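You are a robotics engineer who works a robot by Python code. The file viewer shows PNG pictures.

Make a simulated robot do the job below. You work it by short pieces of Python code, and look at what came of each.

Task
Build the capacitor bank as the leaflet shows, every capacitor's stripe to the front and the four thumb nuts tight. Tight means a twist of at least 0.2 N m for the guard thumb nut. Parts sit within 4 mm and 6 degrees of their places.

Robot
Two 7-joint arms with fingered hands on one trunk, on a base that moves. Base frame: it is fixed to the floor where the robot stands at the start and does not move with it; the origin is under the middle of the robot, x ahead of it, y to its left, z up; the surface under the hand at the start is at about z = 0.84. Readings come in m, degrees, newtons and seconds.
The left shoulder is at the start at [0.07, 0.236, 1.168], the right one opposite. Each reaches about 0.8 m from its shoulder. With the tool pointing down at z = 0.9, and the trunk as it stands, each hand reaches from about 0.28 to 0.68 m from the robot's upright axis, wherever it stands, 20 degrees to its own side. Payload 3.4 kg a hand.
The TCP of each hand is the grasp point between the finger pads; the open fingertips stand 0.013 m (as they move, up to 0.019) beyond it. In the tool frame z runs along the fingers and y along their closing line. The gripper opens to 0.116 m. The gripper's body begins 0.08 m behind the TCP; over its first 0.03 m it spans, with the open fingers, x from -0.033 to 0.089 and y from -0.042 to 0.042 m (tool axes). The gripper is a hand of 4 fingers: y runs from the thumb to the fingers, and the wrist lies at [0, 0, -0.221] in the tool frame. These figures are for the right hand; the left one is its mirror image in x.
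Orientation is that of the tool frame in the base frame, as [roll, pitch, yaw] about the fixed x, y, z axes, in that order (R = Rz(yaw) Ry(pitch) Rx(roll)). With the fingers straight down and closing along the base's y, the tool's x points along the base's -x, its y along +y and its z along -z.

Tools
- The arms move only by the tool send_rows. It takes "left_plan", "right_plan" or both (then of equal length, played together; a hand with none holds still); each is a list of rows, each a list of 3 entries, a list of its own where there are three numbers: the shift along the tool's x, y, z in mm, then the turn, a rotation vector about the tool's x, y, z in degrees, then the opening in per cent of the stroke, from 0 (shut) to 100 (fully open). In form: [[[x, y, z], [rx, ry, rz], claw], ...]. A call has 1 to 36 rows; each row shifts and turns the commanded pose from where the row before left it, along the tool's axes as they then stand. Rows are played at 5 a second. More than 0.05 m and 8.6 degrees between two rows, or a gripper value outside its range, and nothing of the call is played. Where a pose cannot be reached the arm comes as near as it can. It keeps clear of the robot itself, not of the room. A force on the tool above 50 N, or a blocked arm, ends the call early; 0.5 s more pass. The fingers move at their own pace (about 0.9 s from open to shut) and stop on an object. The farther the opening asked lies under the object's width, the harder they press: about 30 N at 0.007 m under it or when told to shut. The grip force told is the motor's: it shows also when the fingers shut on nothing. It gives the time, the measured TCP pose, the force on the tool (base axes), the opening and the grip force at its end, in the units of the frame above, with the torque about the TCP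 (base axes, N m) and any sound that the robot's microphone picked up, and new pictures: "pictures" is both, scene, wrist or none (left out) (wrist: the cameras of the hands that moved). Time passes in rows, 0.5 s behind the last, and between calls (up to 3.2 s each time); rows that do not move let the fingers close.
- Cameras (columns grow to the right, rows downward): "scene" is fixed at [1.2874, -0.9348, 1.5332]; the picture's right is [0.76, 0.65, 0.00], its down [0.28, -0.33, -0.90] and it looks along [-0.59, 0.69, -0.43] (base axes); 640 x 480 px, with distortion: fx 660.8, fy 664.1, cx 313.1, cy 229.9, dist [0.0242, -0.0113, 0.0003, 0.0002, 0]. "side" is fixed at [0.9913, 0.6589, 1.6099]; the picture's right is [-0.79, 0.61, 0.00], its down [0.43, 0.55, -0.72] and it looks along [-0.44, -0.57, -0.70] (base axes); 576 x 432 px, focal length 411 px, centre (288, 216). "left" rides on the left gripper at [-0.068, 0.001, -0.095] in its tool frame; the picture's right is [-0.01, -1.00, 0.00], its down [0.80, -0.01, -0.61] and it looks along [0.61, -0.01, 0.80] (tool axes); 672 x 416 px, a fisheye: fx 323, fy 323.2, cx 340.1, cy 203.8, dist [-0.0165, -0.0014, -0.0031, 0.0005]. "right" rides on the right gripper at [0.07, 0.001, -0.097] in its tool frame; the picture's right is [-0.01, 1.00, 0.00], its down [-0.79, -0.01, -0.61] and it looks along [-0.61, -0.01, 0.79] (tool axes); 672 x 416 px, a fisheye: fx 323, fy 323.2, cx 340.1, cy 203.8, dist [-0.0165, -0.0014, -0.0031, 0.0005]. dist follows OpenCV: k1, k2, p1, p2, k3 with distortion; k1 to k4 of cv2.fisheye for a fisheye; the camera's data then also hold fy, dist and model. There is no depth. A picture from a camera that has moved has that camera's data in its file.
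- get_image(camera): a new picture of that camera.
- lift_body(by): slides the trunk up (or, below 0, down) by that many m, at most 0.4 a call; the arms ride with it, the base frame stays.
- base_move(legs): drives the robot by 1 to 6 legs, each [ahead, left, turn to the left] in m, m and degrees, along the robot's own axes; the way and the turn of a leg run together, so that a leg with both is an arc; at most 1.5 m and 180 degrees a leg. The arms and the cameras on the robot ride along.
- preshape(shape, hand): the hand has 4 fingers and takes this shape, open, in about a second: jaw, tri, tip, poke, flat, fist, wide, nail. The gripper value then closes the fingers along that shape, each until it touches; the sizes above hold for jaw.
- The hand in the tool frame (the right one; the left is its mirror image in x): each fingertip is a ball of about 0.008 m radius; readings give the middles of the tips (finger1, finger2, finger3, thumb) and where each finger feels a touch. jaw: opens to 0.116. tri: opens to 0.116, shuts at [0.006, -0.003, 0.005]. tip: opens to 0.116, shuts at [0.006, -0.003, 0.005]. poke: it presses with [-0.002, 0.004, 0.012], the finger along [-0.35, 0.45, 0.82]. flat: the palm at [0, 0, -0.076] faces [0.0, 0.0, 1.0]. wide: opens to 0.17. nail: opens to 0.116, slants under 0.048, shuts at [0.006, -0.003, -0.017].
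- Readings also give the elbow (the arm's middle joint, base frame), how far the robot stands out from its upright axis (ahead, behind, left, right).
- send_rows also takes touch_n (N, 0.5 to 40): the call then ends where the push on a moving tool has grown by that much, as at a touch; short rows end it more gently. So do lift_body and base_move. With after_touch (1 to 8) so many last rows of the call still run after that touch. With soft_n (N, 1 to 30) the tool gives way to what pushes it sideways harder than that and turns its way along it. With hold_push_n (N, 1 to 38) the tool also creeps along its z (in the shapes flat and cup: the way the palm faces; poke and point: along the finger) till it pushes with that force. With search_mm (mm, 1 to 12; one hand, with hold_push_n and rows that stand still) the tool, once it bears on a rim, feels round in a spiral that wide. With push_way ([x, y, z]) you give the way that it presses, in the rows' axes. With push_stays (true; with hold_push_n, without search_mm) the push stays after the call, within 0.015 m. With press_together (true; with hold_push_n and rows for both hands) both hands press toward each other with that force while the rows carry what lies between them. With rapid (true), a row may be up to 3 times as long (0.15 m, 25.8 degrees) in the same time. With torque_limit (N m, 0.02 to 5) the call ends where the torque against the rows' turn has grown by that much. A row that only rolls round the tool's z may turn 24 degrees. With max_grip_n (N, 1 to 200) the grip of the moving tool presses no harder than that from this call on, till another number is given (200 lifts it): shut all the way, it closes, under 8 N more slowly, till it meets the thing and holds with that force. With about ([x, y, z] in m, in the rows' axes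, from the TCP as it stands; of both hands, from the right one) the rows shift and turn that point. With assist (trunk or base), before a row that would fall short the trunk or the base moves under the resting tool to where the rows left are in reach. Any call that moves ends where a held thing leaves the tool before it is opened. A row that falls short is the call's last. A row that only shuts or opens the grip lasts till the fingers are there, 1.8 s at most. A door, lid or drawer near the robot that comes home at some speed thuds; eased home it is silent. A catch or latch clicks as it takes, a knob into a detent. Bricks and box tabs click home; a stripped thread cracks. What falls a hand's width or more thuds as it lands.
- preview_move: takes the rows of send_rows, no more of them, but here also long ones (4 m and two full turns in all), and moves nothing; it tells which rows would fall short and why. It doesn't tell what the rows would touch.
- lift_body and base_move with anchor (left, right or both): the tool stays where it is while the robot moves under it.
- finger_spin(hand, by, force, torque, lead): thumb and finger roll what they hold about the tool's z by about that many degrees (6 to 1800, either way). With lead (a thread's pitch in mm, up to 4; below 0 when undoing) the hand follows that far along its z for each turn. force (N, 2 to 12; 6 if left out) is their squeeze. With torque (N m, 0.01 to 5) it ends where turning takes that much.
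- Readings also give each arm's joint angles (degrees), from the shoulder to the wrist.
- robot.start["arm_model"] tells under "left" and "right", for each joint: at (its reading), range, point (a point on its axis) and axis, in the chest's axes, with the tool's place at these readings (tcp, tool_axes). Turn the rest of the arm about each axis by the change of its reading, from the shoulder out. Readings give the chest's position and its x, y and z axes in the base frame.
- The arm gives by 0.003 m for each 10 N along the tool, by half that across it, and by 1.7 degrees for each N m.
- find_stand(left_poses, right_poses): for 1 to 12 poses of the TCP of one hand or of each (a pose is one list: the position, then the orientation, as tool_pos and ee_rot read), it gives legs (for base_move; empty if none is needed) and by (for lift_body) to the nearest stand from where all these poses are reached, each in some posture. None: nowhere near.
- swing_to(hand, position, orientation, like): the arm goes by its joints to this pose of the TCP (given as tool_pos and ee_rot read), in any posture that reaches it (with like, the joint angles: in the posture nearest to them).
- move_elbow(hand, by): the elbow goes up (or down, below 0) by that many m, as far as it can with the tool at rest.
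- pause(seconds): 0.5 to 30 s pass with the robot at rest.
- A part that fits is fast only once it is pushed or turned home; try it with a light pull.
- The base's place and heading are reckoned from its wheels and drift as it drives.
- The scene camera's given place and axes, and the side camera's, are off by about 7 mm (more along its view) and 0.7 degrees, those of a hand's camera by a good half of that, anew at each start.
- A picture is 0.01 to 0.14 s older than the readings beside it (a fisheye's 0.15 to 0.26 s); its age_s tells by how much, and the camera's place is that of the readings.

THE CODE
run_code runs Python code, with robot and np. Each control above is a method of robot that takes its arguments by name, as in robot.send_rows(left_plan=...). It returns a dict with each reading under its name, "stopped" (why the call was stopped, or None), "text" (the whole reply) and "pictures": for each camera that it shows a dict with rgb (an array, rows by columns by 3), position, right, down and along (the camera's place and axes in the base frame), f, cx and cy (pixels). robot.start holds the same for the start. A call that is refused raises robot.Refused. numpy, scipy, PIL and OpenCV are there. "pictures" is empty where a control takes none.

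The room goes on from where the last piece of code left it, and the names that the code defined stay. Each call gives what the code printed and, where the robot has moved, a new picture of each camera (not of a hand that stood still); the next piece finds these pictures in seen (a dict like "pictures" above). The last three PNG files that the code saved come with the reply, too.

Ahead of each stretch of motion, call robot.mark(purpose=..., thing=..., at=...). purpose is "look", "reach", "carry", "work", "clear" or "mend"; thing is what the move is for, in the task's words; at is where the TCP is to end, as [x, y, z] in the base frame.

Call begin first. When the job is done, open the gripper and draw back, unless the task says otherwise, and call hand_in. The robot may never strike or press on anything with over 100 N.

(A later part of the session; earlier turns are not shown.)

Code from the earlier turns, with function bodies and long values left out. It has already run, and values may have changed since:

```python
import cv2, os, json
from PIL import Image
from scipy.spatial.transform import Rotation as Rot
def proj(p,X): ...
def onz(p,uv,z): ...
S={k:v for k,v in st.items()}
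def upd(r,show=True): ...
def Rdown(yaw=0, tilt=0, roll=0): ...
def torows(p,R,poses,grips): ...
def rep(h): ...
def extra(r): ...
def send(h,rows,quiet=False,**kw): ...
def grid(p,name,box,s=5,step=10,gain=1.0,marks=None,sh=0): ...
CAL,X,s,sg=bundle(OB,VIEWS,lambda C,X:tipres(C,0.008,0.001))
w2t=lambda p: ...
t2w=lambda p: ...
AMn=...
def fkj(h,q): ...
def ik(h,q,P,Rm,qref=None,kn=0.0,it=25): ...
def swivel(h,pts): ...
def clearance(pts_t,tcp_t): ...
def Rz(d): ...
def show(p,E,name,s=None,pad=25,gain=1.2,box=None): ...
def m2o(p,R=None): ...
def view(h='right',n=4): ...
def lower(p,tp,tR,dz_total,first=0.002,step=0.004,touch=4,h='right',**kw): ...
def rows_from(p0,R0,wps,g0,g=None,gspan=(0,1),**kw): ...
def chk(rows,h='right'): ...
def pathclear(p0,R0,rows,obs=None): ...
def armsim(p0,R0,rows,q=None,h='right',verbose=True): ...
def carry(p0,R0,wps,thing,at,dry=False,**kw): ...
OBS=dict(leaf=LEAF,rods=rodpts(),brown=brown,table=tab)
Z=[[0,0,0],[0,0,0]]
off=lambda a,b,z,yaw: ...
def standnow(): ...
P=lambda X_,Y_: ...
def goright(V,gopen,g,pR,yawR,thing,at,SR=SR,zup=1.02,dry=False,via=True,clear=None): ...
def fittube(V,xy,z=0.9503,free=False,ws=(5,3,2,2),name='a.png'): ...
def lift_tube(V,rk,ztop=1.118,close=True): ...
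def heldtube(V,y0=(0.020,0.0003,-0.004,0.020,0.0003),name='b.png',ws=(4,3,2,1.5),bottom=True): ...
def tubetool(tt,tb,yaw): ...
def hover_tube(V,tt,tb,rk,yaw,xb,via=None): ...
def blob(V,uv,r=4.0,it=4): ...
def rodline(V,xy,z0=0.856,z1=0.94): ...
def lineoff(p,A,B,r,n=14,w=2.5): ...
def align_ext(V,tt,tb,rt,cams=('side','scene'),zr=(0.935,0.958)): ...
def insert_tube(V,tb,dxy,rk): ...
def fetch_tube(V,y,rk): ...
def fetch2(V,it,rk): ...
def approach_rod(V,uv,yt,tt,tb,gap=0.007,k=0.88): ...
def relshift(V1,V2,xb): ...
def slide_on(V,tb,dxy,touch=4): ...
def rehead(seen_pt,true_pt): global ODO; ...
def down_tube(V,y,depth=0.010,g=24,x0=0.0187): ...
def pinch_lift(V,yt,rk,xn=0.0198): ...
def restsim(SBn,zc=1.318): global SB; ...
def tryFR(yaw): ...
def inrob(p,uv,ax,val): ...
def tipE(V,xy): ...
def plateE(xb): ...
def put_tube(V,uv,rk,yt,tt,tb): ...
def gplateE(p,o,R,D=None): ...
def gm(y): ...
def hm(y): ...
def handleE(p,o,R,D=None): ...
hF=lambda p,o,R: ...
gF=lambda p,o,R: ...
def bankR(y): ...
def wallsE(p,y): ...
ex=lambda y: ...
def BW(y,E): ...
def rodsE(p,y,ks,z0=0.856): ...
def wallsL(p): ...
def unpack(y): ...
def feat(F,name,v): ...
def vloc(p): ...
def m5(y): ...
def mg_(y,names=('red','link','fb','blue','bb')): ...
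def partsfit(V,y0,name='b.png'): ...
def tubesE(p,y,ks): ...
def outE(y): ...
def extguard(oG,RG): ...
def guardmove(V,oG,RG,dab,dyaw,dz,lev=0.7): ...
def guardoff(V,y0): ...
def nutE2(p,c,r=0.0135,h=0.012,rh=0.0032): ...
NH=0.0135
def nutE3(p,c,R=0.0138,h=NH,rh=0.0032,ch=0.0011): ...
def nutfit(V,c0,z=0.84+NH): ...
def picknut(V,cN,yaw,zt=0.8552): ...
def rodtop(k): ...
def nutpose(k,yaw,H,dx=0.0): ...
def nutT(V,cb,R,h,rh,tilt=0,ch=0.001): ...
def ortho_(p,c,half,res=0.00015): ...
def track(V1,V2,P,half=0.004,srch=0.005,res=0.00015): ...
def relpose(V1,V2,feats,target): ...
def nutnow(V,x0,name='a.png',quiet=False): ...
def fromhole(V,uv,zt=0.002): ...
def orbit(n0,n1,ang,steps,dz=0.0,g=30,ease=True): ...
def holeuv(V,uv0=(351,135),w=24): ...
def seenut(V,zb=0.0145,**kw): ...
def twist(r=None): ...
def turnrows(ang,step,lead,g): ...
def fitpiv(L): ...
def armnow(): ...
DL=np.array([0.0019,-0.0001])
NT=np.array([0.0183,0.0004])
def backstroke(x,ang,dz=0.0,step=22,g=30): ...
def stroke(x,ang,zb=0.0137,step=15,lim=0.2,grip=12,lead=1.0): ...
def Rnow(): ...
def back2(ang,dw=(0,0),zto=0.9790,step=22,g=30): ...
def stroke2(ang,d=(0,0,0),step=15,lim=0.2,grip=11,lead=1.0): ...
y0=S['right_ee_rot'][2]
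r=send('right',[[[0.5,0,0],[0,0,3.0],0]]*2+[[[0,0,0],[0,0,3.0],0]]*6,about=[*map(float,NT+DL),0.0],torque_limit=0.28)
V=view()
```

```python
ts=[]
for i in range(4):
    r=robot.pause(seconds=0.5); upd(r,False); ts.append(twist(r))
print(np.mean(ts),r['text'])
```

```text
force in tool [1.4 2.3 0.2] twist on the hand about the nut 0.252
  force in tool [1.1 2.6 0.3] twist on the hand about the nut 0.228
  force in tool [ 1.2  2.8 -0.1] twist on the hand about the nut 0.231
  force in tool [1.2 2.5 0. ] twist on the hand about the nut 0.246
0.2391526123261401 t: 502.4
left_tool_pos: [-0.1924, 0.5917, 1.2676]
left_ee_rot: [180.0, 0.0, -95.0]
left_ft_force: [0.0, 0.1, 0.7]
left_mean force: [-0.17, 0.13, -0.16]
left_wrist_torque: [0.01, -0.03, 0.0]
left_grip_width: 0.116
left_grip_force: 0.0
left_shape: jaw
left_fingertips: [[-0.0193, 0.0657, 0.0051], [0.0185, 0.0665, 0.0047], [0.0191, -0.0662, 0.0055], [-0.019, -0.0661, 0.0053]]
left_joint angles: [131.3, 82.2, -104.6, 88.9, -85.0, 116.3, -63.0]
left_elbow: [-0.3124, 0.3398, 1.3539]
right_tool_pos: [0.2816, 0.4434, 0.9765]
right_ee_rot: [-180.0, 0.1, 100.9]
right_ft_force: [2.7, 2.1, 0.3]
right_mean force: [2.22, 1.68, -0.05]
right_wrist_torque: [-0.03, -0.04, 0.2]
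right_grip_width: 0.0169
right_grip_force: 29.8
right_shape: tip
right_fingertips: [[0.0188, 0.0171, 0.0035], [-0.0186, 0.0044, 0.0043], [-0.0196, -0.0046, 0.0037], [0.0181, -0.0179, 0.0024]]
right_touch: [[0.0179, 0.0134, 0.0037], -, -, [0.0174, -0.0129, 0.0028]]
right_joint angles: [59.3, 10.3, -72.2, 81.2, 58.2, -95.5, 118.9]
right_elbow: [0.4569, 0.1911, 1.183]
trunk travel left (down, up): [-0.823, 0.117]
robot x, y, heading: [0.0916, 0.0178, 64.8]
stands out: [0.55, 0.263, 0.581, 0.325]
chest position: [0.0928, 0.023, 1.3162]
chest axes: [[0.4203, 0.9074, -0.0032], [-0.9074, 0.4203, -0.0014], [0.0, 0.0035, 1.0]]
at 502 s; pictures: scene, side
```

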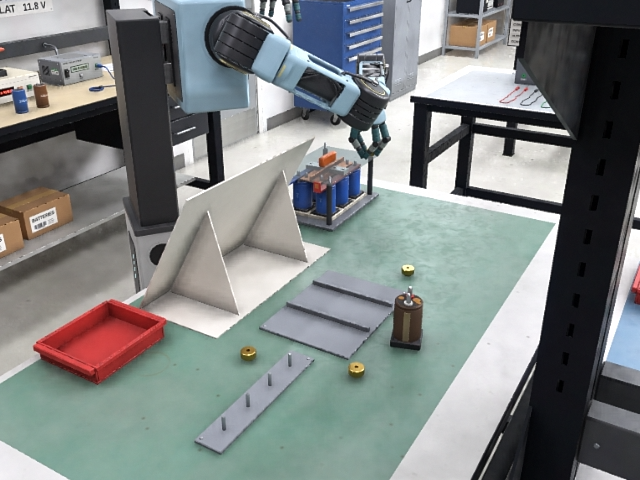

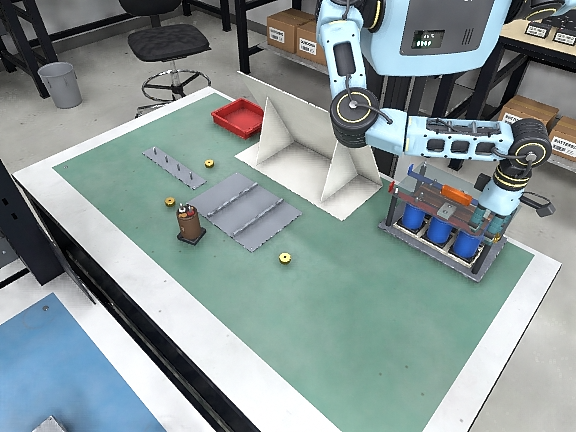

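```python
y0=S['right_ee_rot'][2]
r=send('right',[[[0,0,0],[0,0,3.0],0]]*5,about=[*map(float,NT+DL),0.0],torque_limit=0.10); print('turned',round((y0-S['right_ee_rot'][2]+10)%360-10,1),S['right_fingertips'],r.get('right_touch')); ts=[twist(r)]
r=robot.pause(seconds=0.5); upd(r,False); ts.append(twist(r)); print(np.mean(ts))
V=view(); x=seenut(V,0.015)
```

```text
t 504.0 stopped None
right pos [0.2767, 0.4449, 0.975] rot [179.9, 0.2, 85.9] F [2.6, 1.1, 0.4] T [0.02, -0.04, 0.22] w 0.017 gf 30.0 q [58.5, 9.2, -71.3, 80.9, 57.0, -96.4, 133.8] elb [0.4517, 0.1937, 1.1813]
  > right joints allow a turn about the tool's z of: [60.0, -310.0]
turned 15.0 [[0.0188, 0.0171, 0.0035], [-0.0186, 0.0044, 0.0043], [-0.0196, -0.0046, 0.0037], [0.0181, -0.0179, 0.0024]] [[0.0182, 0.0134, 0.0046], None, None, [0.0179, -0.0131, 0.0028]]
  force in tool [ 1.3  2.5 -0.4] twist on the hand about the nut 0.266
  force in tool [1.2 3.2 0.1] twist on the hand about the nut 0.258
0.2620885931461674
fit n=51/48 med|r|=0.24 inl=0.96 sd [0.0002 0.0001 0.0004]
nut bottom centre in tool [ 0.0173 -0.      0.0141] z 0.9619164122158523
a.png box (273, 49, 423, 210) s 5.590062111801243
at 505 s; pictures: scene, right, side, a.png
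```

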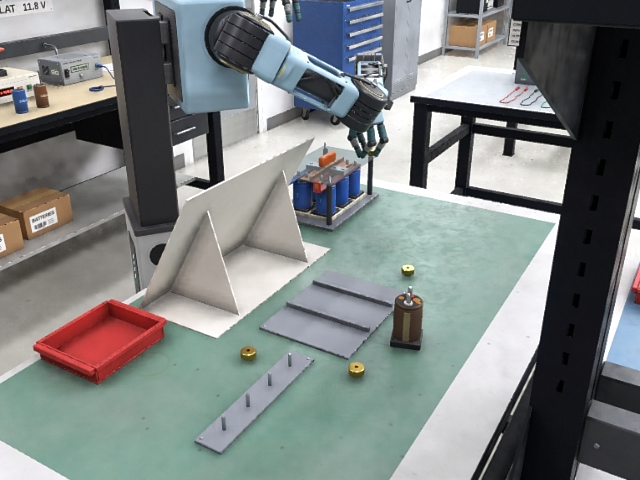

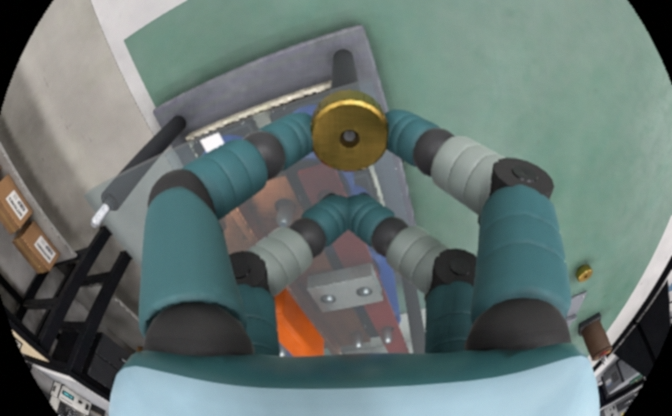

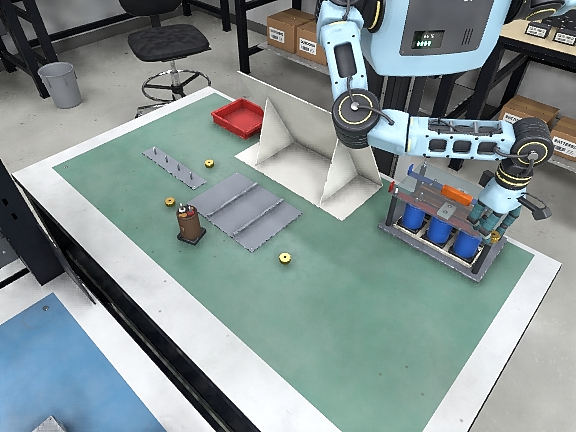

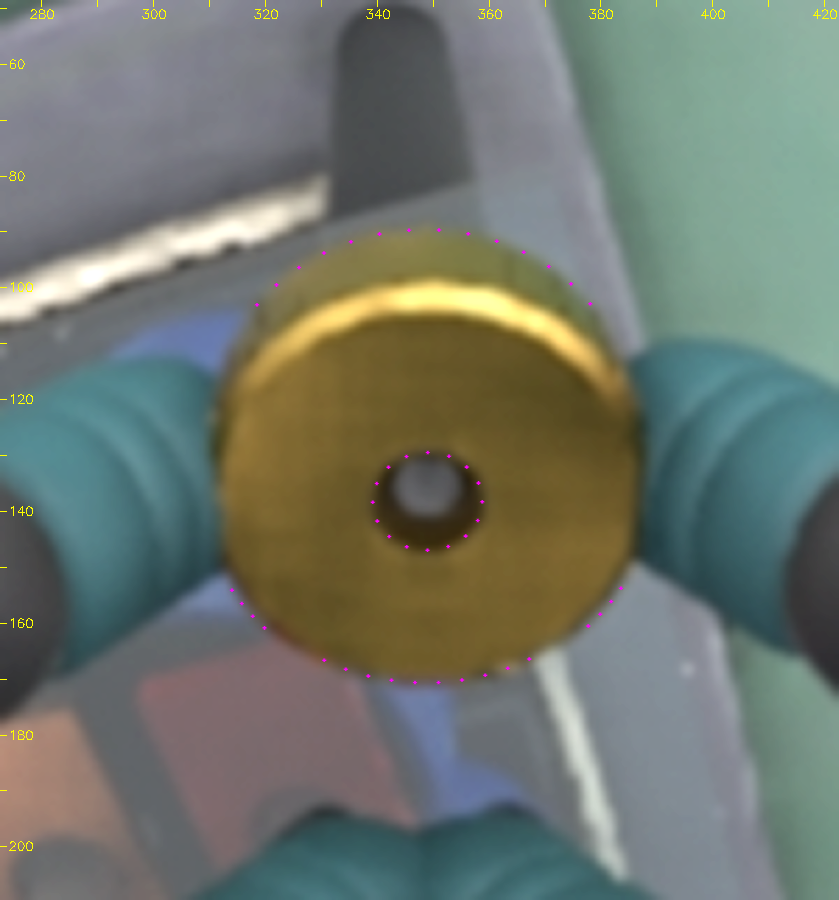

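```python
TW={'BL':0.26}
def yawof(V): return np.degrees(np.arctan2(*(V['tR'].apply([-1,0,0])[[1,0]])))
n=w2t(X['N1'])+[0.002,0.005,0]; a,b,z,yw=off(n[0],n[1],0.882,20); y0=yawof(V); print(y0)
wps=[(np.r_[V['tp'][:2],1.01],V['tR'],0.02),(t2w([0.54,0.24,1.0]),Rdown(-25),0.10),(t2w([a,b,0.925]),Rdown(yw+11.3),0.04),(t2w([a,b,z]),Rdown(yw+11.3))]
rows=rows_from(V['tp'],V['tR'],wps,30,35,(0.2,0.7),w=8.4); chk(rows); cl=pathclear(V['tp'],V['tR'],rows,OBS); ac,q=armsim(V['tp'],V['tR'],rows); print(len(rows))
assert cl['leaf'][0]>20 and ac>0.03
robot.mark(purpose='clear',thing='thumb nut',at=[float(v) for v in m2o(np.r_[V['tp'][:2],1.01])])
send('right',[[[0,0,-1.5],[0,0,0],30]],quiet=True)
robot.mark(purpose='reach',thing='thumb nut',at=[float(v) for v in m2o(t2w([a,b,0.855]))])
r=send('right',rows,max_grip_n=10); print(S['right_fingertips'])
V=view(); uv=holeuv(V,(350,105)); cN=nutfit(V,onz(V,uv,0.84+NH)); show(V,nutE3(V,cN),'a.png',pad=40)
```

```text
-96.25580648088065
clearance mm,row,sphere {'leaf': (147, 13, 28), 'rods': (16, 0, 12), 'brown': (177, 17, 15), 'table': (25, 18, 18)}
arm clearance mm 51 row 0 Dmax 0.470 q end [ 45.  79. -78. 101.  74. -60. -33.] psi 14 elbow [ 0.561  -0.2073  1.2599]
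19
t 510.5 stopped None
right pos [0.6237, 0.1922, 0.8831] rot [179.7, -0.3, -146.9] F [0.4, 0.5, 0.8] T [0.02, 0.01, 0.01] w 0.0398 gf 0.0 q [41.5, 78.1, -74.1, 100.7, 73.8, -60.8, -32.6] elb [0.5989, -0.0726, 1.257]
  > right joints allow a turn about the tool's z of: [200.0, -140.0]
[[0.0196, 0.0273, 0.005], [-0.0192, 0.0275, 0.0039], [-0.0192, -0.0283, 0.004], [0.0178, -0.0283, 0.0053]]
fit n=38/38 med|r|=0.14 inl=0.95 sd [0.0001 0.0001 0.0001 0.0001]
nut [0.6297 0.0332 0.8535] R [0.0139 0.0033] in tool [ 0.0165 -0.0044  0.0315]
a.png box (265, 61, 409, 176) s 7.826086956521739
at 510 s; pictures: scene, right, side, a.png
```

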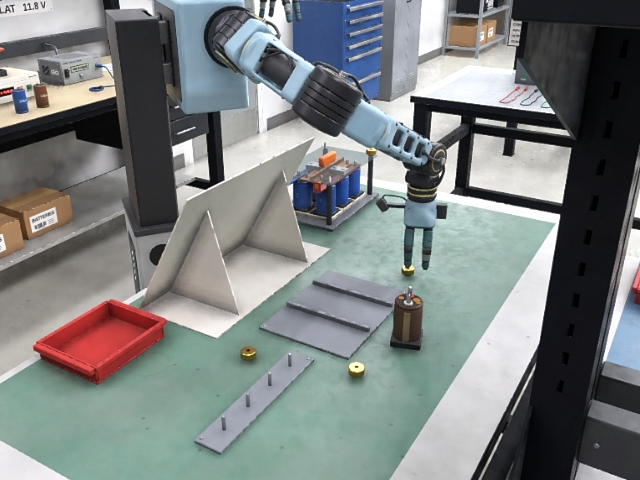

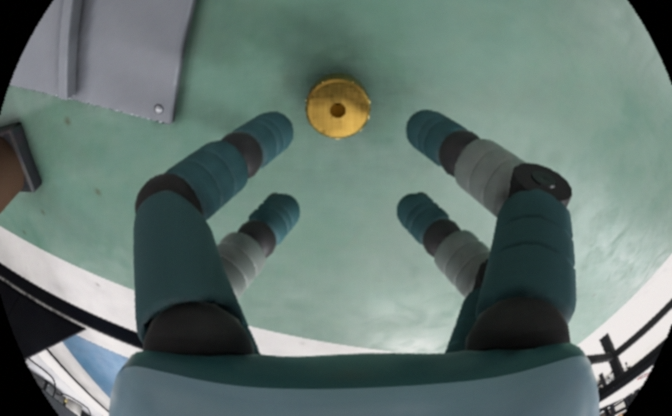

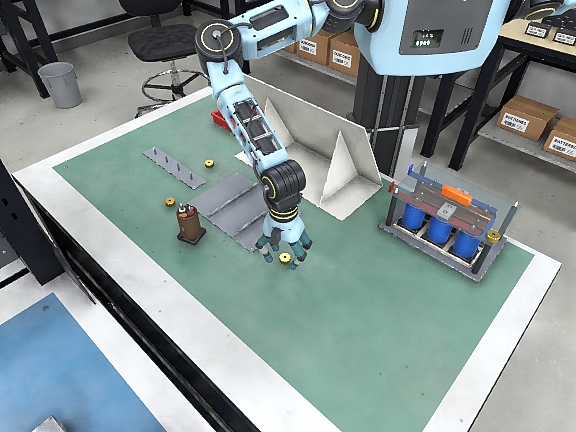

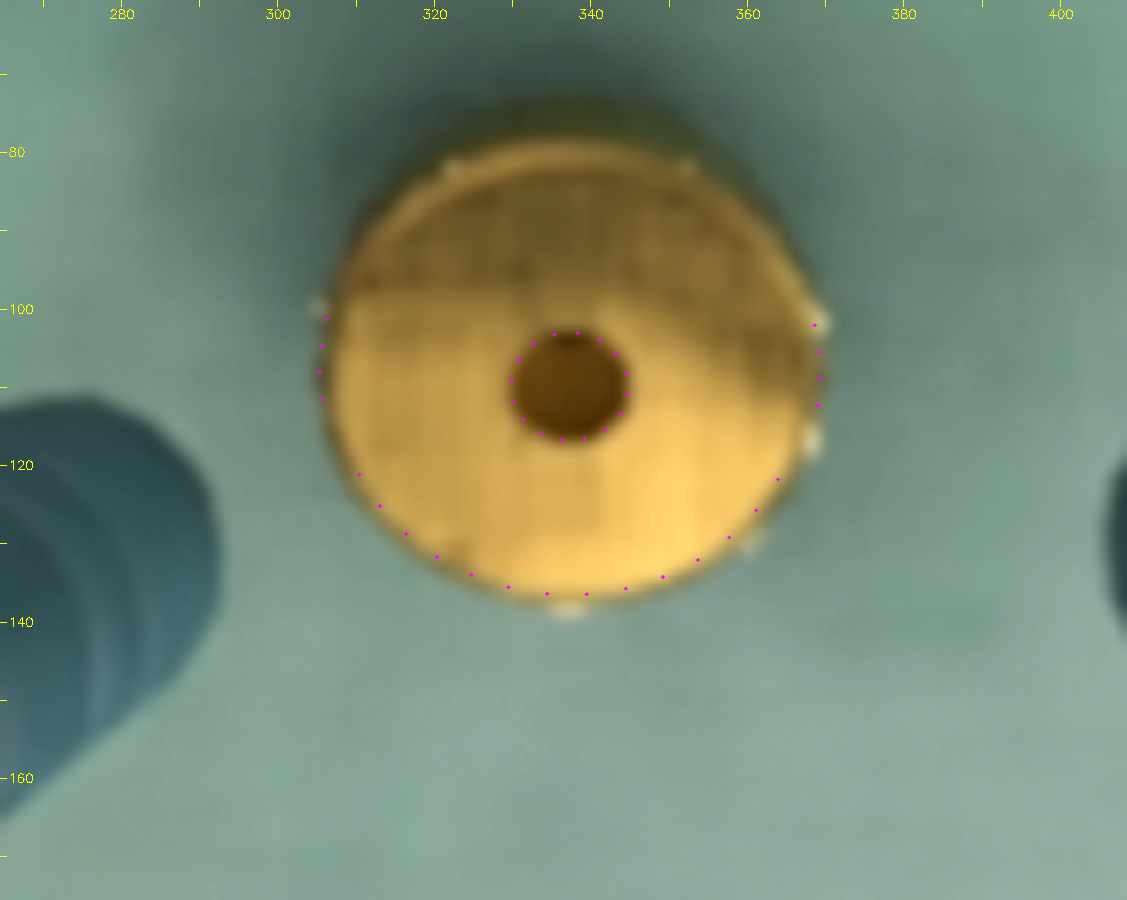

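```python
def picknut(V,cN,yaw,zt=0.8560):
    tR=Rdown(yaw+11.3); tp=cN-tR.apply([0.0186,0.0003,0]); tp[:2]=V['tp'][:2]+0.8*(tp[:2]-V['tp'][:2]); dz=V['tp'][2]-zt; print('shift',(tp-V['tp'])[:2]*1000,'dz',dz)
    return lower(V,tp,tR,dz,first=0.006,step=0.007,touch=4)
r=picknut(V,cN,20)
V=view(); x=seenut(V,0.0155,quiet=True)
if not r['stopped'] and abs(x[0]-0.0186)<0.002 and abs(x[1])<0.003:
    d=np.r_[(x[:2]-[0.0186,0.0003])*600,0]
    r=send('right',[[[*map(float,d)],[0,0,0],22],Z+[13],Z+[13],Z+[13]],max_grip_n=10); print(S['right_fingertips'],r.get('right_touch'))
    V=view(); x=seenut(V,0.0155)
```

```text
shift [ 3.1735 -2.1835] dz 0.028962558033278185
t 512.3 stopped None
right pos [0.6249, 0.1886, 0.854] rot [179.8, 0.1, -146.3] F [0.2, -0.4, 1.2] T [-0.03, -0.01, 0.0] w 0.0399 gf 0.0 q [43.5, 75.4, -80.0, 96.5, 72.9, -56.4, -33.2] elb [0.6016, -0.063, 1.2522]
  > right joints allow a turn about the tool's z of: [200.0, -140.0]
sank mm 29.1
fit n=49/48 med|r|=0.20 inl=0.96 sd [0.0002 0.0001 0.0003]
nut bottom centre in tool [ 0.016  -0.0019  0.015 ] z 0.8404901382950888
at 512 s; pictures: scene, right, side
```

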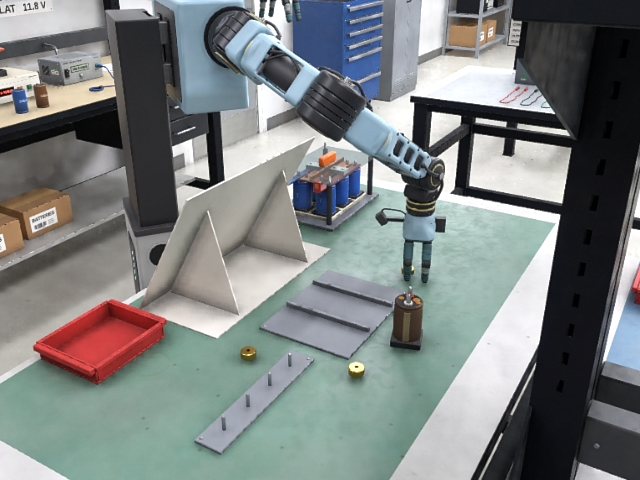

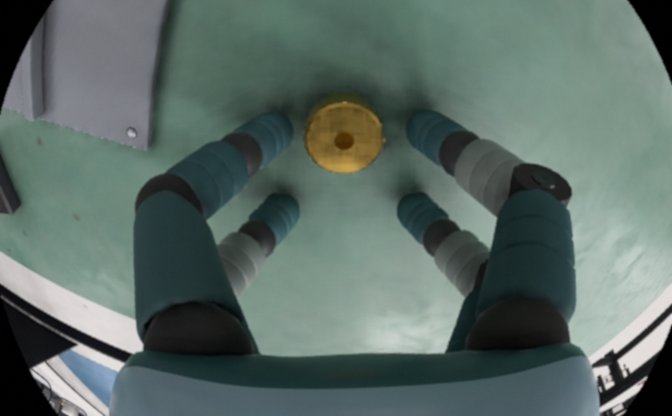

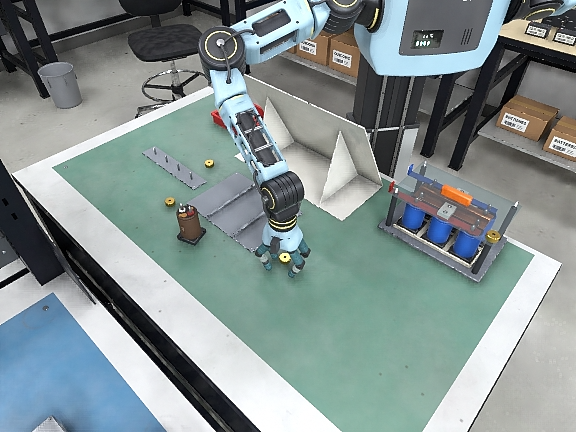

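```python
r=send('right',[[[-2.2,-1.7,-0.6],[0,0,0],33],Z+[24],Z+[13],Z+[13],Z+[13]],max_grip_n=10); print(S['right_fingertips'],r.get('right_touch'))
V=view(); x=seenut(V,0.0155)
```

```text
t 514.1 stopped None
right pos [0.6294, 0.1893, 0.8542] rot [179.8, 0.1, -146.3] F [-0.2, 0.3, 0.6] T [0.01, 0.02, 0.0] w 0.0201 gf 9.5 q [43.5, 75.5, -79.9, 96.1, 73.2, -56.4, -33.8] elb [0.6016, -0.063, 1.2522]
  > right joints allow a turn about the tool's z of: [200.0, -140.0]
[[0.018, 0.0188, 0.0039], [-0.0186, 0.0074, -0.0005], [-0.0189, -0.006, -0.0009], [0.0189, -0.0185, 0.0036]] [[0.0189, 0.0144, 0.0044], None, None, [0.0196, -0.0115, 0.0046]]
fit n=50/48 med|r|=0.20 inl=0.90 sd [0.0002 0.0001 0.0004]
nut bottom centre in tool [0.0183 0.0006 0.0151] z 0.8410130563778937
a.png box (275, 46, 425, 206) s 5.625
at 514 s; pictures: scene, right, side, a.png
```

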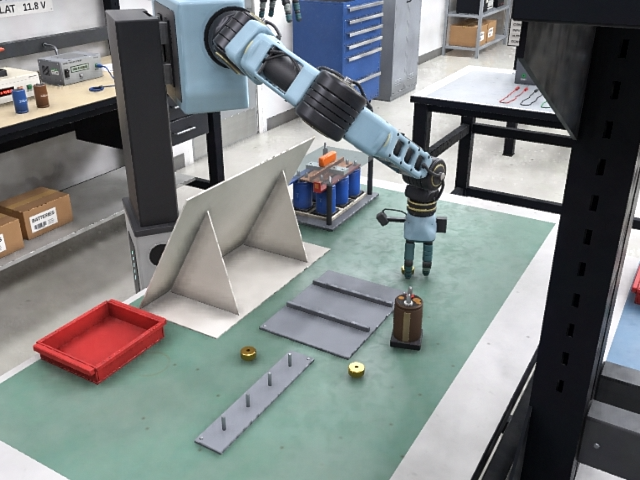

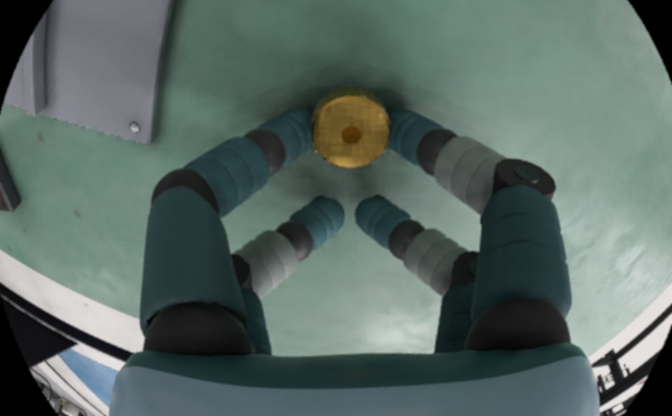

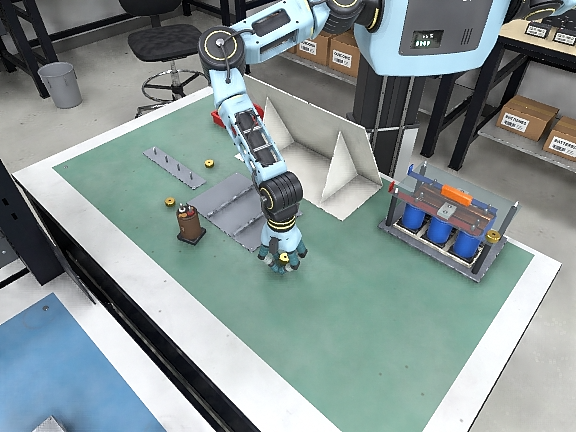

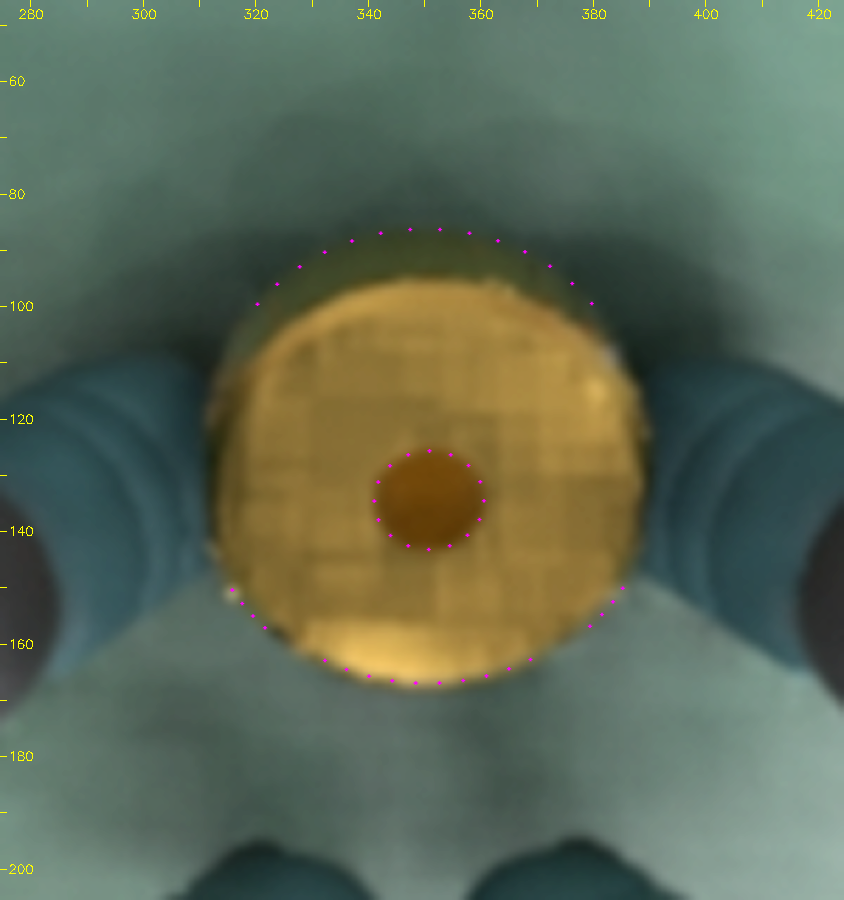

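```python
HN=np.array([0.0183,0.0006,0.001])
for yw in (140,150,160):
    tp,tR=nutpose('FL',yw,0.042,0.005)
    wps=[(np.r_[V['tp'][:2],0.90],V['tR'],0.03),(t2w([0.50,0.24,1.04]),Rdown(85),0.10),(tp,tR)]
    rows=carry(V['tp'],V['tR'],wps,'thumb nut',tp,dry=True,v=0.04)
    print(robot.preview_move(right_plan=rows)['text'][:300])
# stroke sweep there
_,q=armsim(V['tp'],V['tR'],rows,verbose=False); p_,R_=nutpose('FL',160,-0.012)
sw=orbit(NT,NT,260,18); pathclear(p_,R_,sw,OBS); armsim(p_,R_,sw,q)
```

```text
rows 19
clearance mm,row,sphere {'leaf': (112, 7, 28), 'rods': (46, 16, 6)}
arm clearance mm 90 row 16 Dmax 0.508 q end [ 74. -14. -85.  69.  73. -93. -97.] psi -16 elbow [0.3998 0.1598 1.2476]
every row is in reach
right fingertips at the last pose, as now bent (base frame): [[0.126, 0.414, 1.024], [0.097, 0.442, 1.027], [0.103, 0.454, 1.027], [0.143, 0.447, 1.024]]
rows 20
clearance mm,row,sphere {'leaf': (111, 7, 28), 'rods': (46, 19, 12)}
arm clearance mm 91 row 16 Dmax 0.505 q end [  75.  -14.  -85.   70.   73.  -93. -106.] psi -15 elbow [0.4013 0.1596 1.2485]
every row is in reach
right fingertips at the last pose, as now bent (base frame): [[0.129, 0.412, 1.024], [0.096, 0.435, 1.028], [0.099, 0.447, 1.028], [0.139, 0.448, 1.024]]
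rows 21
clearance mm,row,sphere {'leaf': (111, 7, 28), 'rods': (46, 20, 12)}
arm clearance mm 92 row 17 Dmax 0.502 q end [  75.  -13.  -86.   71.   74.  -92. -115.] psi -15 elbow [0.4033 0.1591 1.2494]
every row is in reach
right fingertips at the last pose, as now bent (base frame): [[0.132, 0.411, 1.024], [0.095, 0.427, 1.028], [0.097, 0.44, 1.028], [0.136, 0.448, 1.024]]
clearance mm,row,sphere {'leaf': (266, 15, 30), 'rods': (16, 12, 18), 'brown': (675, 13, 30), 'table': (187, 8, 0)}
arm clearance mm -22 row 17 Dmax 0.517 q end [  44.  -12.  -64.   79.   35. -107.  132.] psi -55 elbow [0.3704 0.1065 1.1331]
at 514 s; pictures: scene, side
```

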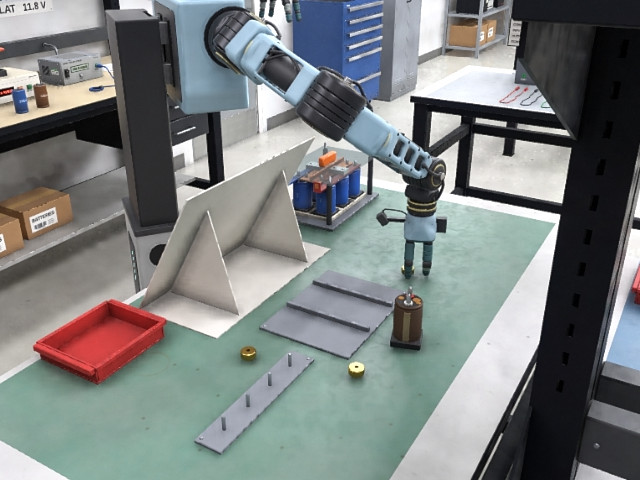

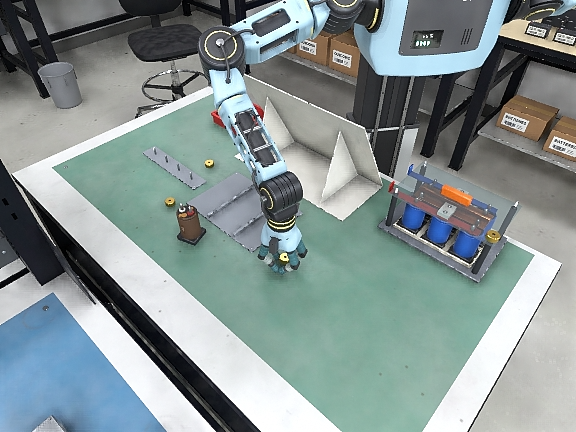

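```python
def simat(st,p0,R0,rows,q,zc=None,h='right'):
    """arm along rows with the base at table stand st; p0,R0 in map"""
    zc=zc or S['chest position'][2]; Rb=Rz(st[2]+11.3); o=t2w([st[0],st[1],zc-0.003])+Rb.apply([0.007,0,0]); p,R=np.array(p0),R0; out=[]
    q,e=ik(h,q,Rb.inv().apply(p-o),(Rb.inv()*R).as_matrix())
    for d,w,g in [Z+[0]]+rows:
        p=p+R.apply(np.array(d)/1000); R=R*Rot.from_rotvec(np.radians(w)); q,e=ik(h,q,Rb.inv().apply(p-o),(Rb.inv()*R).as_matrix()); pts=fkj(h,q)[2]
        out.append(np.r_[clearance(w2t(Rb.apply(pts)+o),w2t(p+R.apply([0,0,-0.1])))*1000,swivel(h,pts),w2t(Rb.apply(pts[3])+o)*1000,q,e*1000 if np.isscalar(e) else 0])
    return np.array(out)
np.set_printoptions(linewidth=200,suppress=True)
st=standnow(); print(st)
p_,R_=nutpose('BL',150,-0.012)
o=simat(st,p_,R_,orbit(NT,NT,255,18),np.array([74.3,4.6,-90.5,71.0,75.7,-83.3,-121.1])); print(o[[0,9,-1]].round())
p_,R_=nutpose('FL',160,-0.012)
o=simat(st,p_,R_,orbit(NT,NT,255,18),q); print(o[::3].round())
```

```text
(np.float64(0.08623992164208029), np.float64(-0.002989492844845186), np.float64(51.275285440708174), 1.3162)
[[  96.   -8.  478.  117. 1240.   74.    5.  -90.   72.   76.  -84. -121.    0.]
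 [  80.  -17.  485.  102. 1218.   69.    8.  -81.   71.   68.  -88.    1.    0.]
 [  36.  -34.  474.   82. 1172.   57.    8.  -69.   81.   55.  -98.  130.    0.]]
[[  76.  -15.  401.  153. 1226.   70.  -13.  -91.   69.   71.  -87. -116.    0.]
 [  70.  -18.  396.  152. 1220.   68.  -13.  -88.   66.   68.  -88.  -81.    0.]
 [  59.  -23.  400.  147. 1210.   66.  -12.  -84.   66.   64.  -90.  -39.    0.]
 [  42.  -29.  408.  137. 1194.   62.   -9.  -79.   70.   59.  -94.    5.    0.]
 [  19.  -36.  410.  124. 1173.   57.   -8.  -75.   75.   53.  -98.   49.    0.]
 [  -7.  -45.  397.  113. 1150.   50.   -8.  -69.   79.   45. -103.   93.    0.]
 [ -22.  -54.  374.  107. 1134.   44.  -12.  -65.   79.   37. -107.  128.    0.]]
at 514 s; pictures: none, as the robot has not moved
```

```python
def nullto(q,psi,h='right'):
    q=np.array(q,float); P,R,pts,J=fkj(h,q); rg=AMn[h]['rg']
    for _ in range(200):
        p,R_,pts,J=fkj(h,q); s0=swivel(h,pts)
        if abs(s0-psi)<0.5: break
        n=np.linalg.svd(J)[2][-1]; s1=swivel(h,fkj(h,q+n*0.5)[2]); q2=q+n*np.clip((psi-s0)/(s1-s0)*0.5,-2,2)
        if (q2<rg[:,0]+3).any() or (q2>rg[:,1]-1).any(): break
        q,e=ik(h,q2,P,R)
    return q
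p_,R_=nutpose('FL',160,-0.012)
for zc in(1.316,1.37,1.42):
  for psi in(-15,0,15):
    q0=simat(st,p_,R_,[],q,zc)[0,5:12]; q0=nullto(q0,psi)
    o=simat(st,p_,R_,orbit(NT,NT,255,18),q0,zc); print(zc,psi,'start',o[0,[0,1,4]].round(),o[0,5:12].round(),'end',o[-1,[0,1,4]].round(),o[-1,5:].round(),'q2min',o[:,6].min().round())
```

```text
1.316 -15 start [  76.  -15. 1226.] [  70.  -13.  -91.   69.   71.  -87. -116.] end [ -22.  -54. 1134.] [  44.  -12.  -65.   79.   37. -107.  128.    0.] q2min -13.0
1.316 0 start [ 109.   -0. 1260.] [  79.  -14. -100.   69.   83.  -79. -115.] end [  67.  -16. 1218.] [ 69.  -6. -90.  79.  69. -89. 142.   0.] q2min -14.0
1.316 15 start [ 139.   15. 1295.] [  88.  -16. -110.   69.   96.  -71. -115.] end [ 159.   31. 1341.] [  99.  -14. -120.   79.  107.  -61.  143.    0.] q2min -17.0
1.37 -15 start [  99.  -15. 1259.] [  65.  -14.  -95.   63.   68.  -81. -119.] end [   1.  -56. 1174.] [ 40. -12. -67.  73.  33. -99. 125.   0.] q2min -15.0
1.37 0 start [ 131.    0. 1289.] [  74.  -16. -105.   63.   81.  -74. -117.] end [  79.  -20. 1242.] [ 62.  -7. -91.  73.  63. -85. 138.   0.] q2min -16.0
1.37 15 start [ 162.   15. 1319.] [  82.  -19. -115.   63.   93.  -66. -117.] end [ 189.   25. 1350.] [  89.  -15. -122.   73.   99.  -60.  142.    0.] q2min -19.0
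1.42 -15 start [ 126.  -15. 1290.] [  60.  -17.  -98.   53.   66.  -75. -123.] end [  42.  -54. 1218.] [ 38. -12. -70.  66.  32. -91. 123.   0.] q2min -19.0
1.42 0 start [ 153.   -0. 1315.] [  68.  -19. -109.   53.   79.  -69. -121.] end [ 105.  -20. 1275.] [ 58.  -9. -95.  66.  61. -78. 136.   0.] q2min -20.0
1.42 15 start [ 161.    5. 1322.] [  70.  -20. -113.   53.   83.  -67. -120.] end [ 133.   -8. 1299.] [  65.  -10. -104.   66.   70.  -73.  138.    0.] q2min -21.0
at 514 s; pictures: none, as the robot has not moved
```

```python
tp,tR=nutpose('FL',160,0.042,0.006)
wps=[(np.r_[V['tp'][:2],0.90],V['tR'],0.03),(t2w([0.50,0.24,1.04]),Rdown(85),0.10),(tp,tR)]
r=carry(V['tp'],V['tR'],wps,'thumb nut',nutpose('FL',160,0)[0],v=0.04); print(S['right_fingertips'],r.get('right_touch'))
def psinow(): return swivel('right',fkj('right',np.array(S['right_joint angles']))[2])
print('psi',psinow())
if not r['stopped']:
    by=float(np.clip((5-psinow())*0.0023,0,0.07)); 
    if by>0.01: r=robot.move_elbow(hand='right',by=by); upd(r); rep('right'); extra(r); print('psi',psinow())
V=view(); VH=V; x=seenut(V,0.015,quiet=True)
Image.fromarray(cv2.resize(V['rgb'],None,fx=1.8,fy=1.8,interpolation=cv2.INTER_CUBIC)).save('b.png')
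print(proj(V,rodtop('FL')[None])); grid(V,'a.png',(315,40,385,110),12,gain=1.3,marks=proj(V,rodtop('FL')[None]))
```

```text
rows 21
clearance mm,row,sphere {'leaf': (111, 7, 28), 'rods': (46, 20, 12)}
arm clearance mm 92 row 17 Dmax 0.503 q end [  75.  -14.  -86.   71.   74.  -92. -115.] psi -15 elbow [0.4024 0.1594 1.2495]
t 519.6 stopped None
right pos [0.1142, 0.4315, 1.0261] rot [179.8, -0.1, -6.6] F [0.0, -1.0, -1.0] T [0.0, 0.02, 0.01] w 0.0197 gf 10.3 q [73.6, -13.3, -85.9, 71.1, 72.4, -92.1, -114.8] elb [0.3612, 0.2474, 1.2476]
  > right joints allow a turn about the tool's z of: [240.0, -50.0]
[[0.018, 0.0188, 0.0039], [-0.0186, 0.0074, -0.0005], [-0.0189, -0.006, -0.0009], [0.0189, -0.0185, 0.0036]] [[0.0195, 0.0141, 0.0038], None, None, [0.0189, -0.0129, 0.0033]]
psi -15.8587765327671
t 520.6 stopped None
right pos [0.1138, 0.4314, 1.0258] rot [179.8, -0.2, -6.5] F [0.0, -0.2, 0.1] T [0.0, 0.03, -0.01] w 0.0197 gf 10.7 q [85.8, -14.0, -98.9, 70.8, 88.7, -81.3, -113.1] elb [0.3612, 0.2547, 1.2971]
psi 3.942691607400273
fit n=51/48 med|r|=0.25 inl=0.96 sd [0.0002 0.0001 0.0004]
nut bottom centre in tool [0.018  0.0008 0.0155] z 1.012016060819422
[[342.9096  70.585 ]]
at 521 s; pictures: scene, right, side, b.png, a.png
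```

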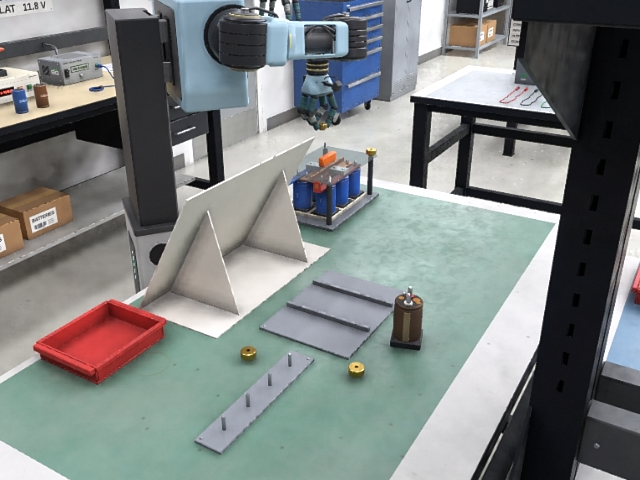

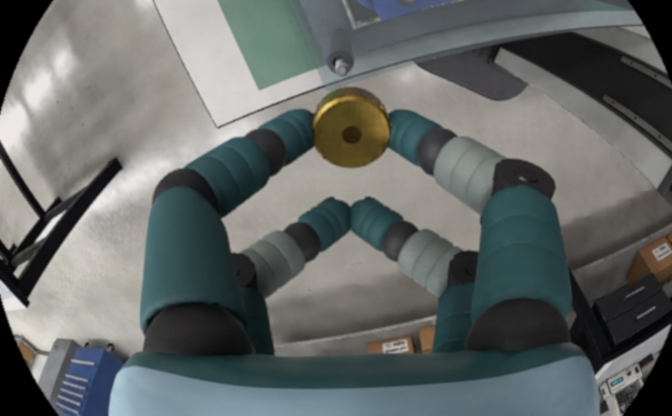

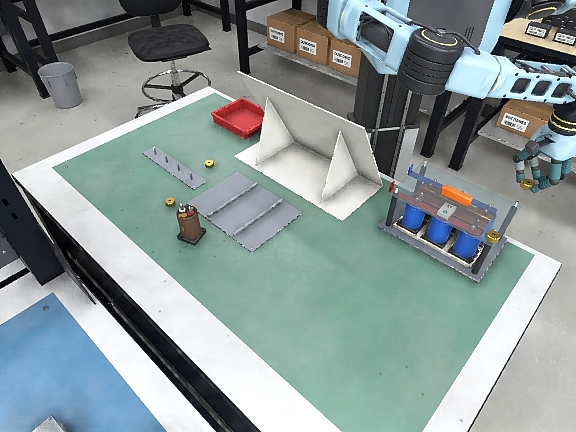

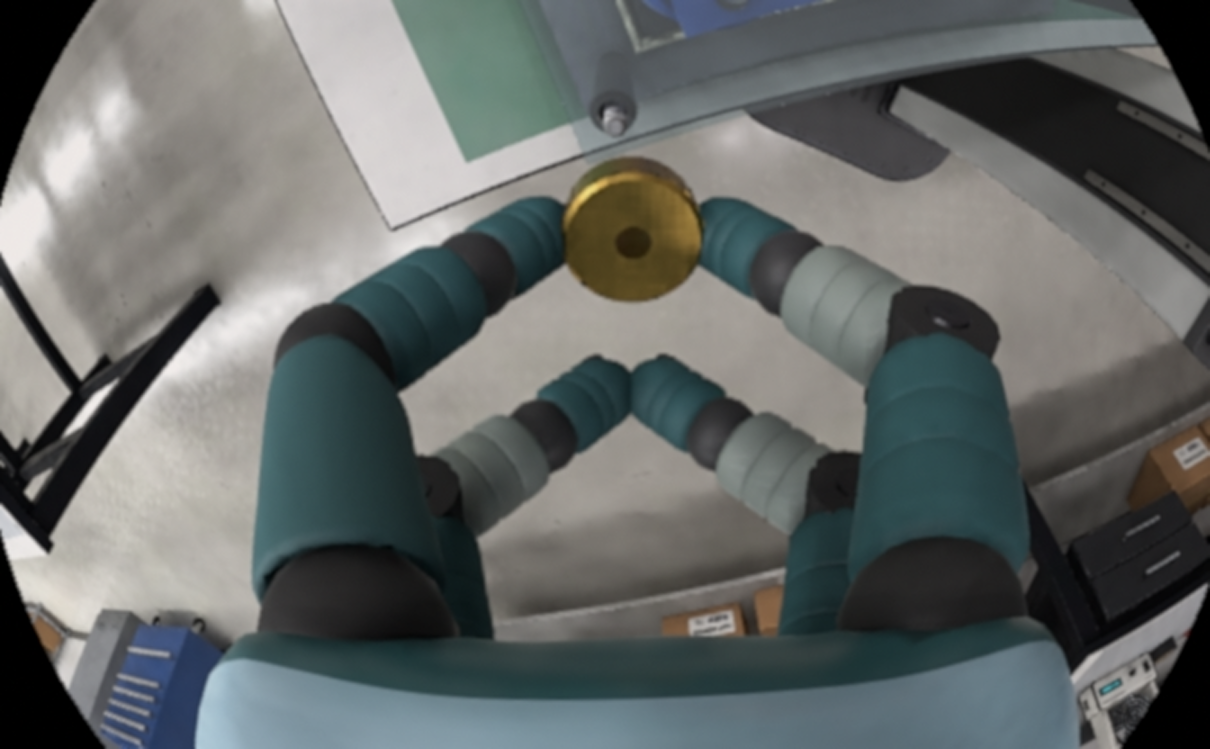

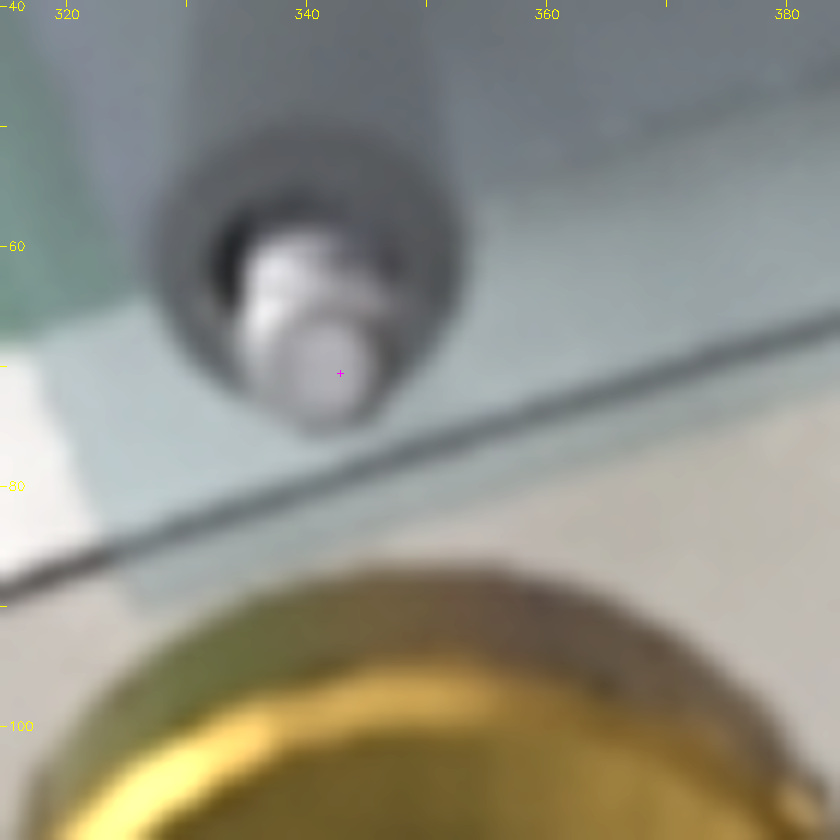

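```python
ZR=0.9737; HB=x.copy()
rt=onz(V,[341.6,70.0],ZR); print('rod',rt-rodtop('FL'),'in tool',V['tR'].inv().apply(rt-V['tp'])-HB)
tR=Rdown(171.3); tp=rt-tR.apply(HB); dz=V['tp'][2]-tp[2]-0.006
tp[:2]=V['tp'][:2]+0.92*(tp[:2]-V['tp'][:2]); print((tp-V['tp'])*1000,dz)
d=tp-V['tp']; poses=[(V['tp']+np.r_[d[:2]*f,-dz*g],tR) for f,g in[(0.4,0.15),(0.85,0.4),(1,0.65),(1,0.87),(1,1)]]
r=send('right',torows(V['tp'],V['tR'],poses,[13]*5),touch_n=3)
V=view(); print('rod in tool',V['tR'].inv().apply(rt-V['tp'])-HB)
Image.fromarray(cv2.resize(V['rgb'],None,fx=1.8,fy=1.8,interpolation=cv2.INTER_CUBIC)).save('b.png')
grid(VH,'a.png',(200,0,520,135),3.8,step=20,gain=1.3)
```

```text
rod [-0.      0.0006 -0.0017] in tool [ 0.0109 -0.0031  0.0383]
[ 10.3856   1.1304 -38.2845] 0.032284530248799743
t 522.6 stopped None
right pos [0.1241, 0.4339, 0.9946] rot [179.8, -0.2, -6.5] F [-0.1, 0.3, 0.4] T [0.02, 0.0, -0.03] w 0.0197 gf 10.3 q [82.5, -13.0, -101.3, 69.7, 86.4, -78.6, -114.5] elb [0.3646, 0.2542, 1.2815]
  > right joints allow a turn about the tool's z of: [290.0, -50.0]
rod in tool [-0.001  -0.0003  0.0062]
at 523 s; pictures: scene, right, side, b.png, a.png
```

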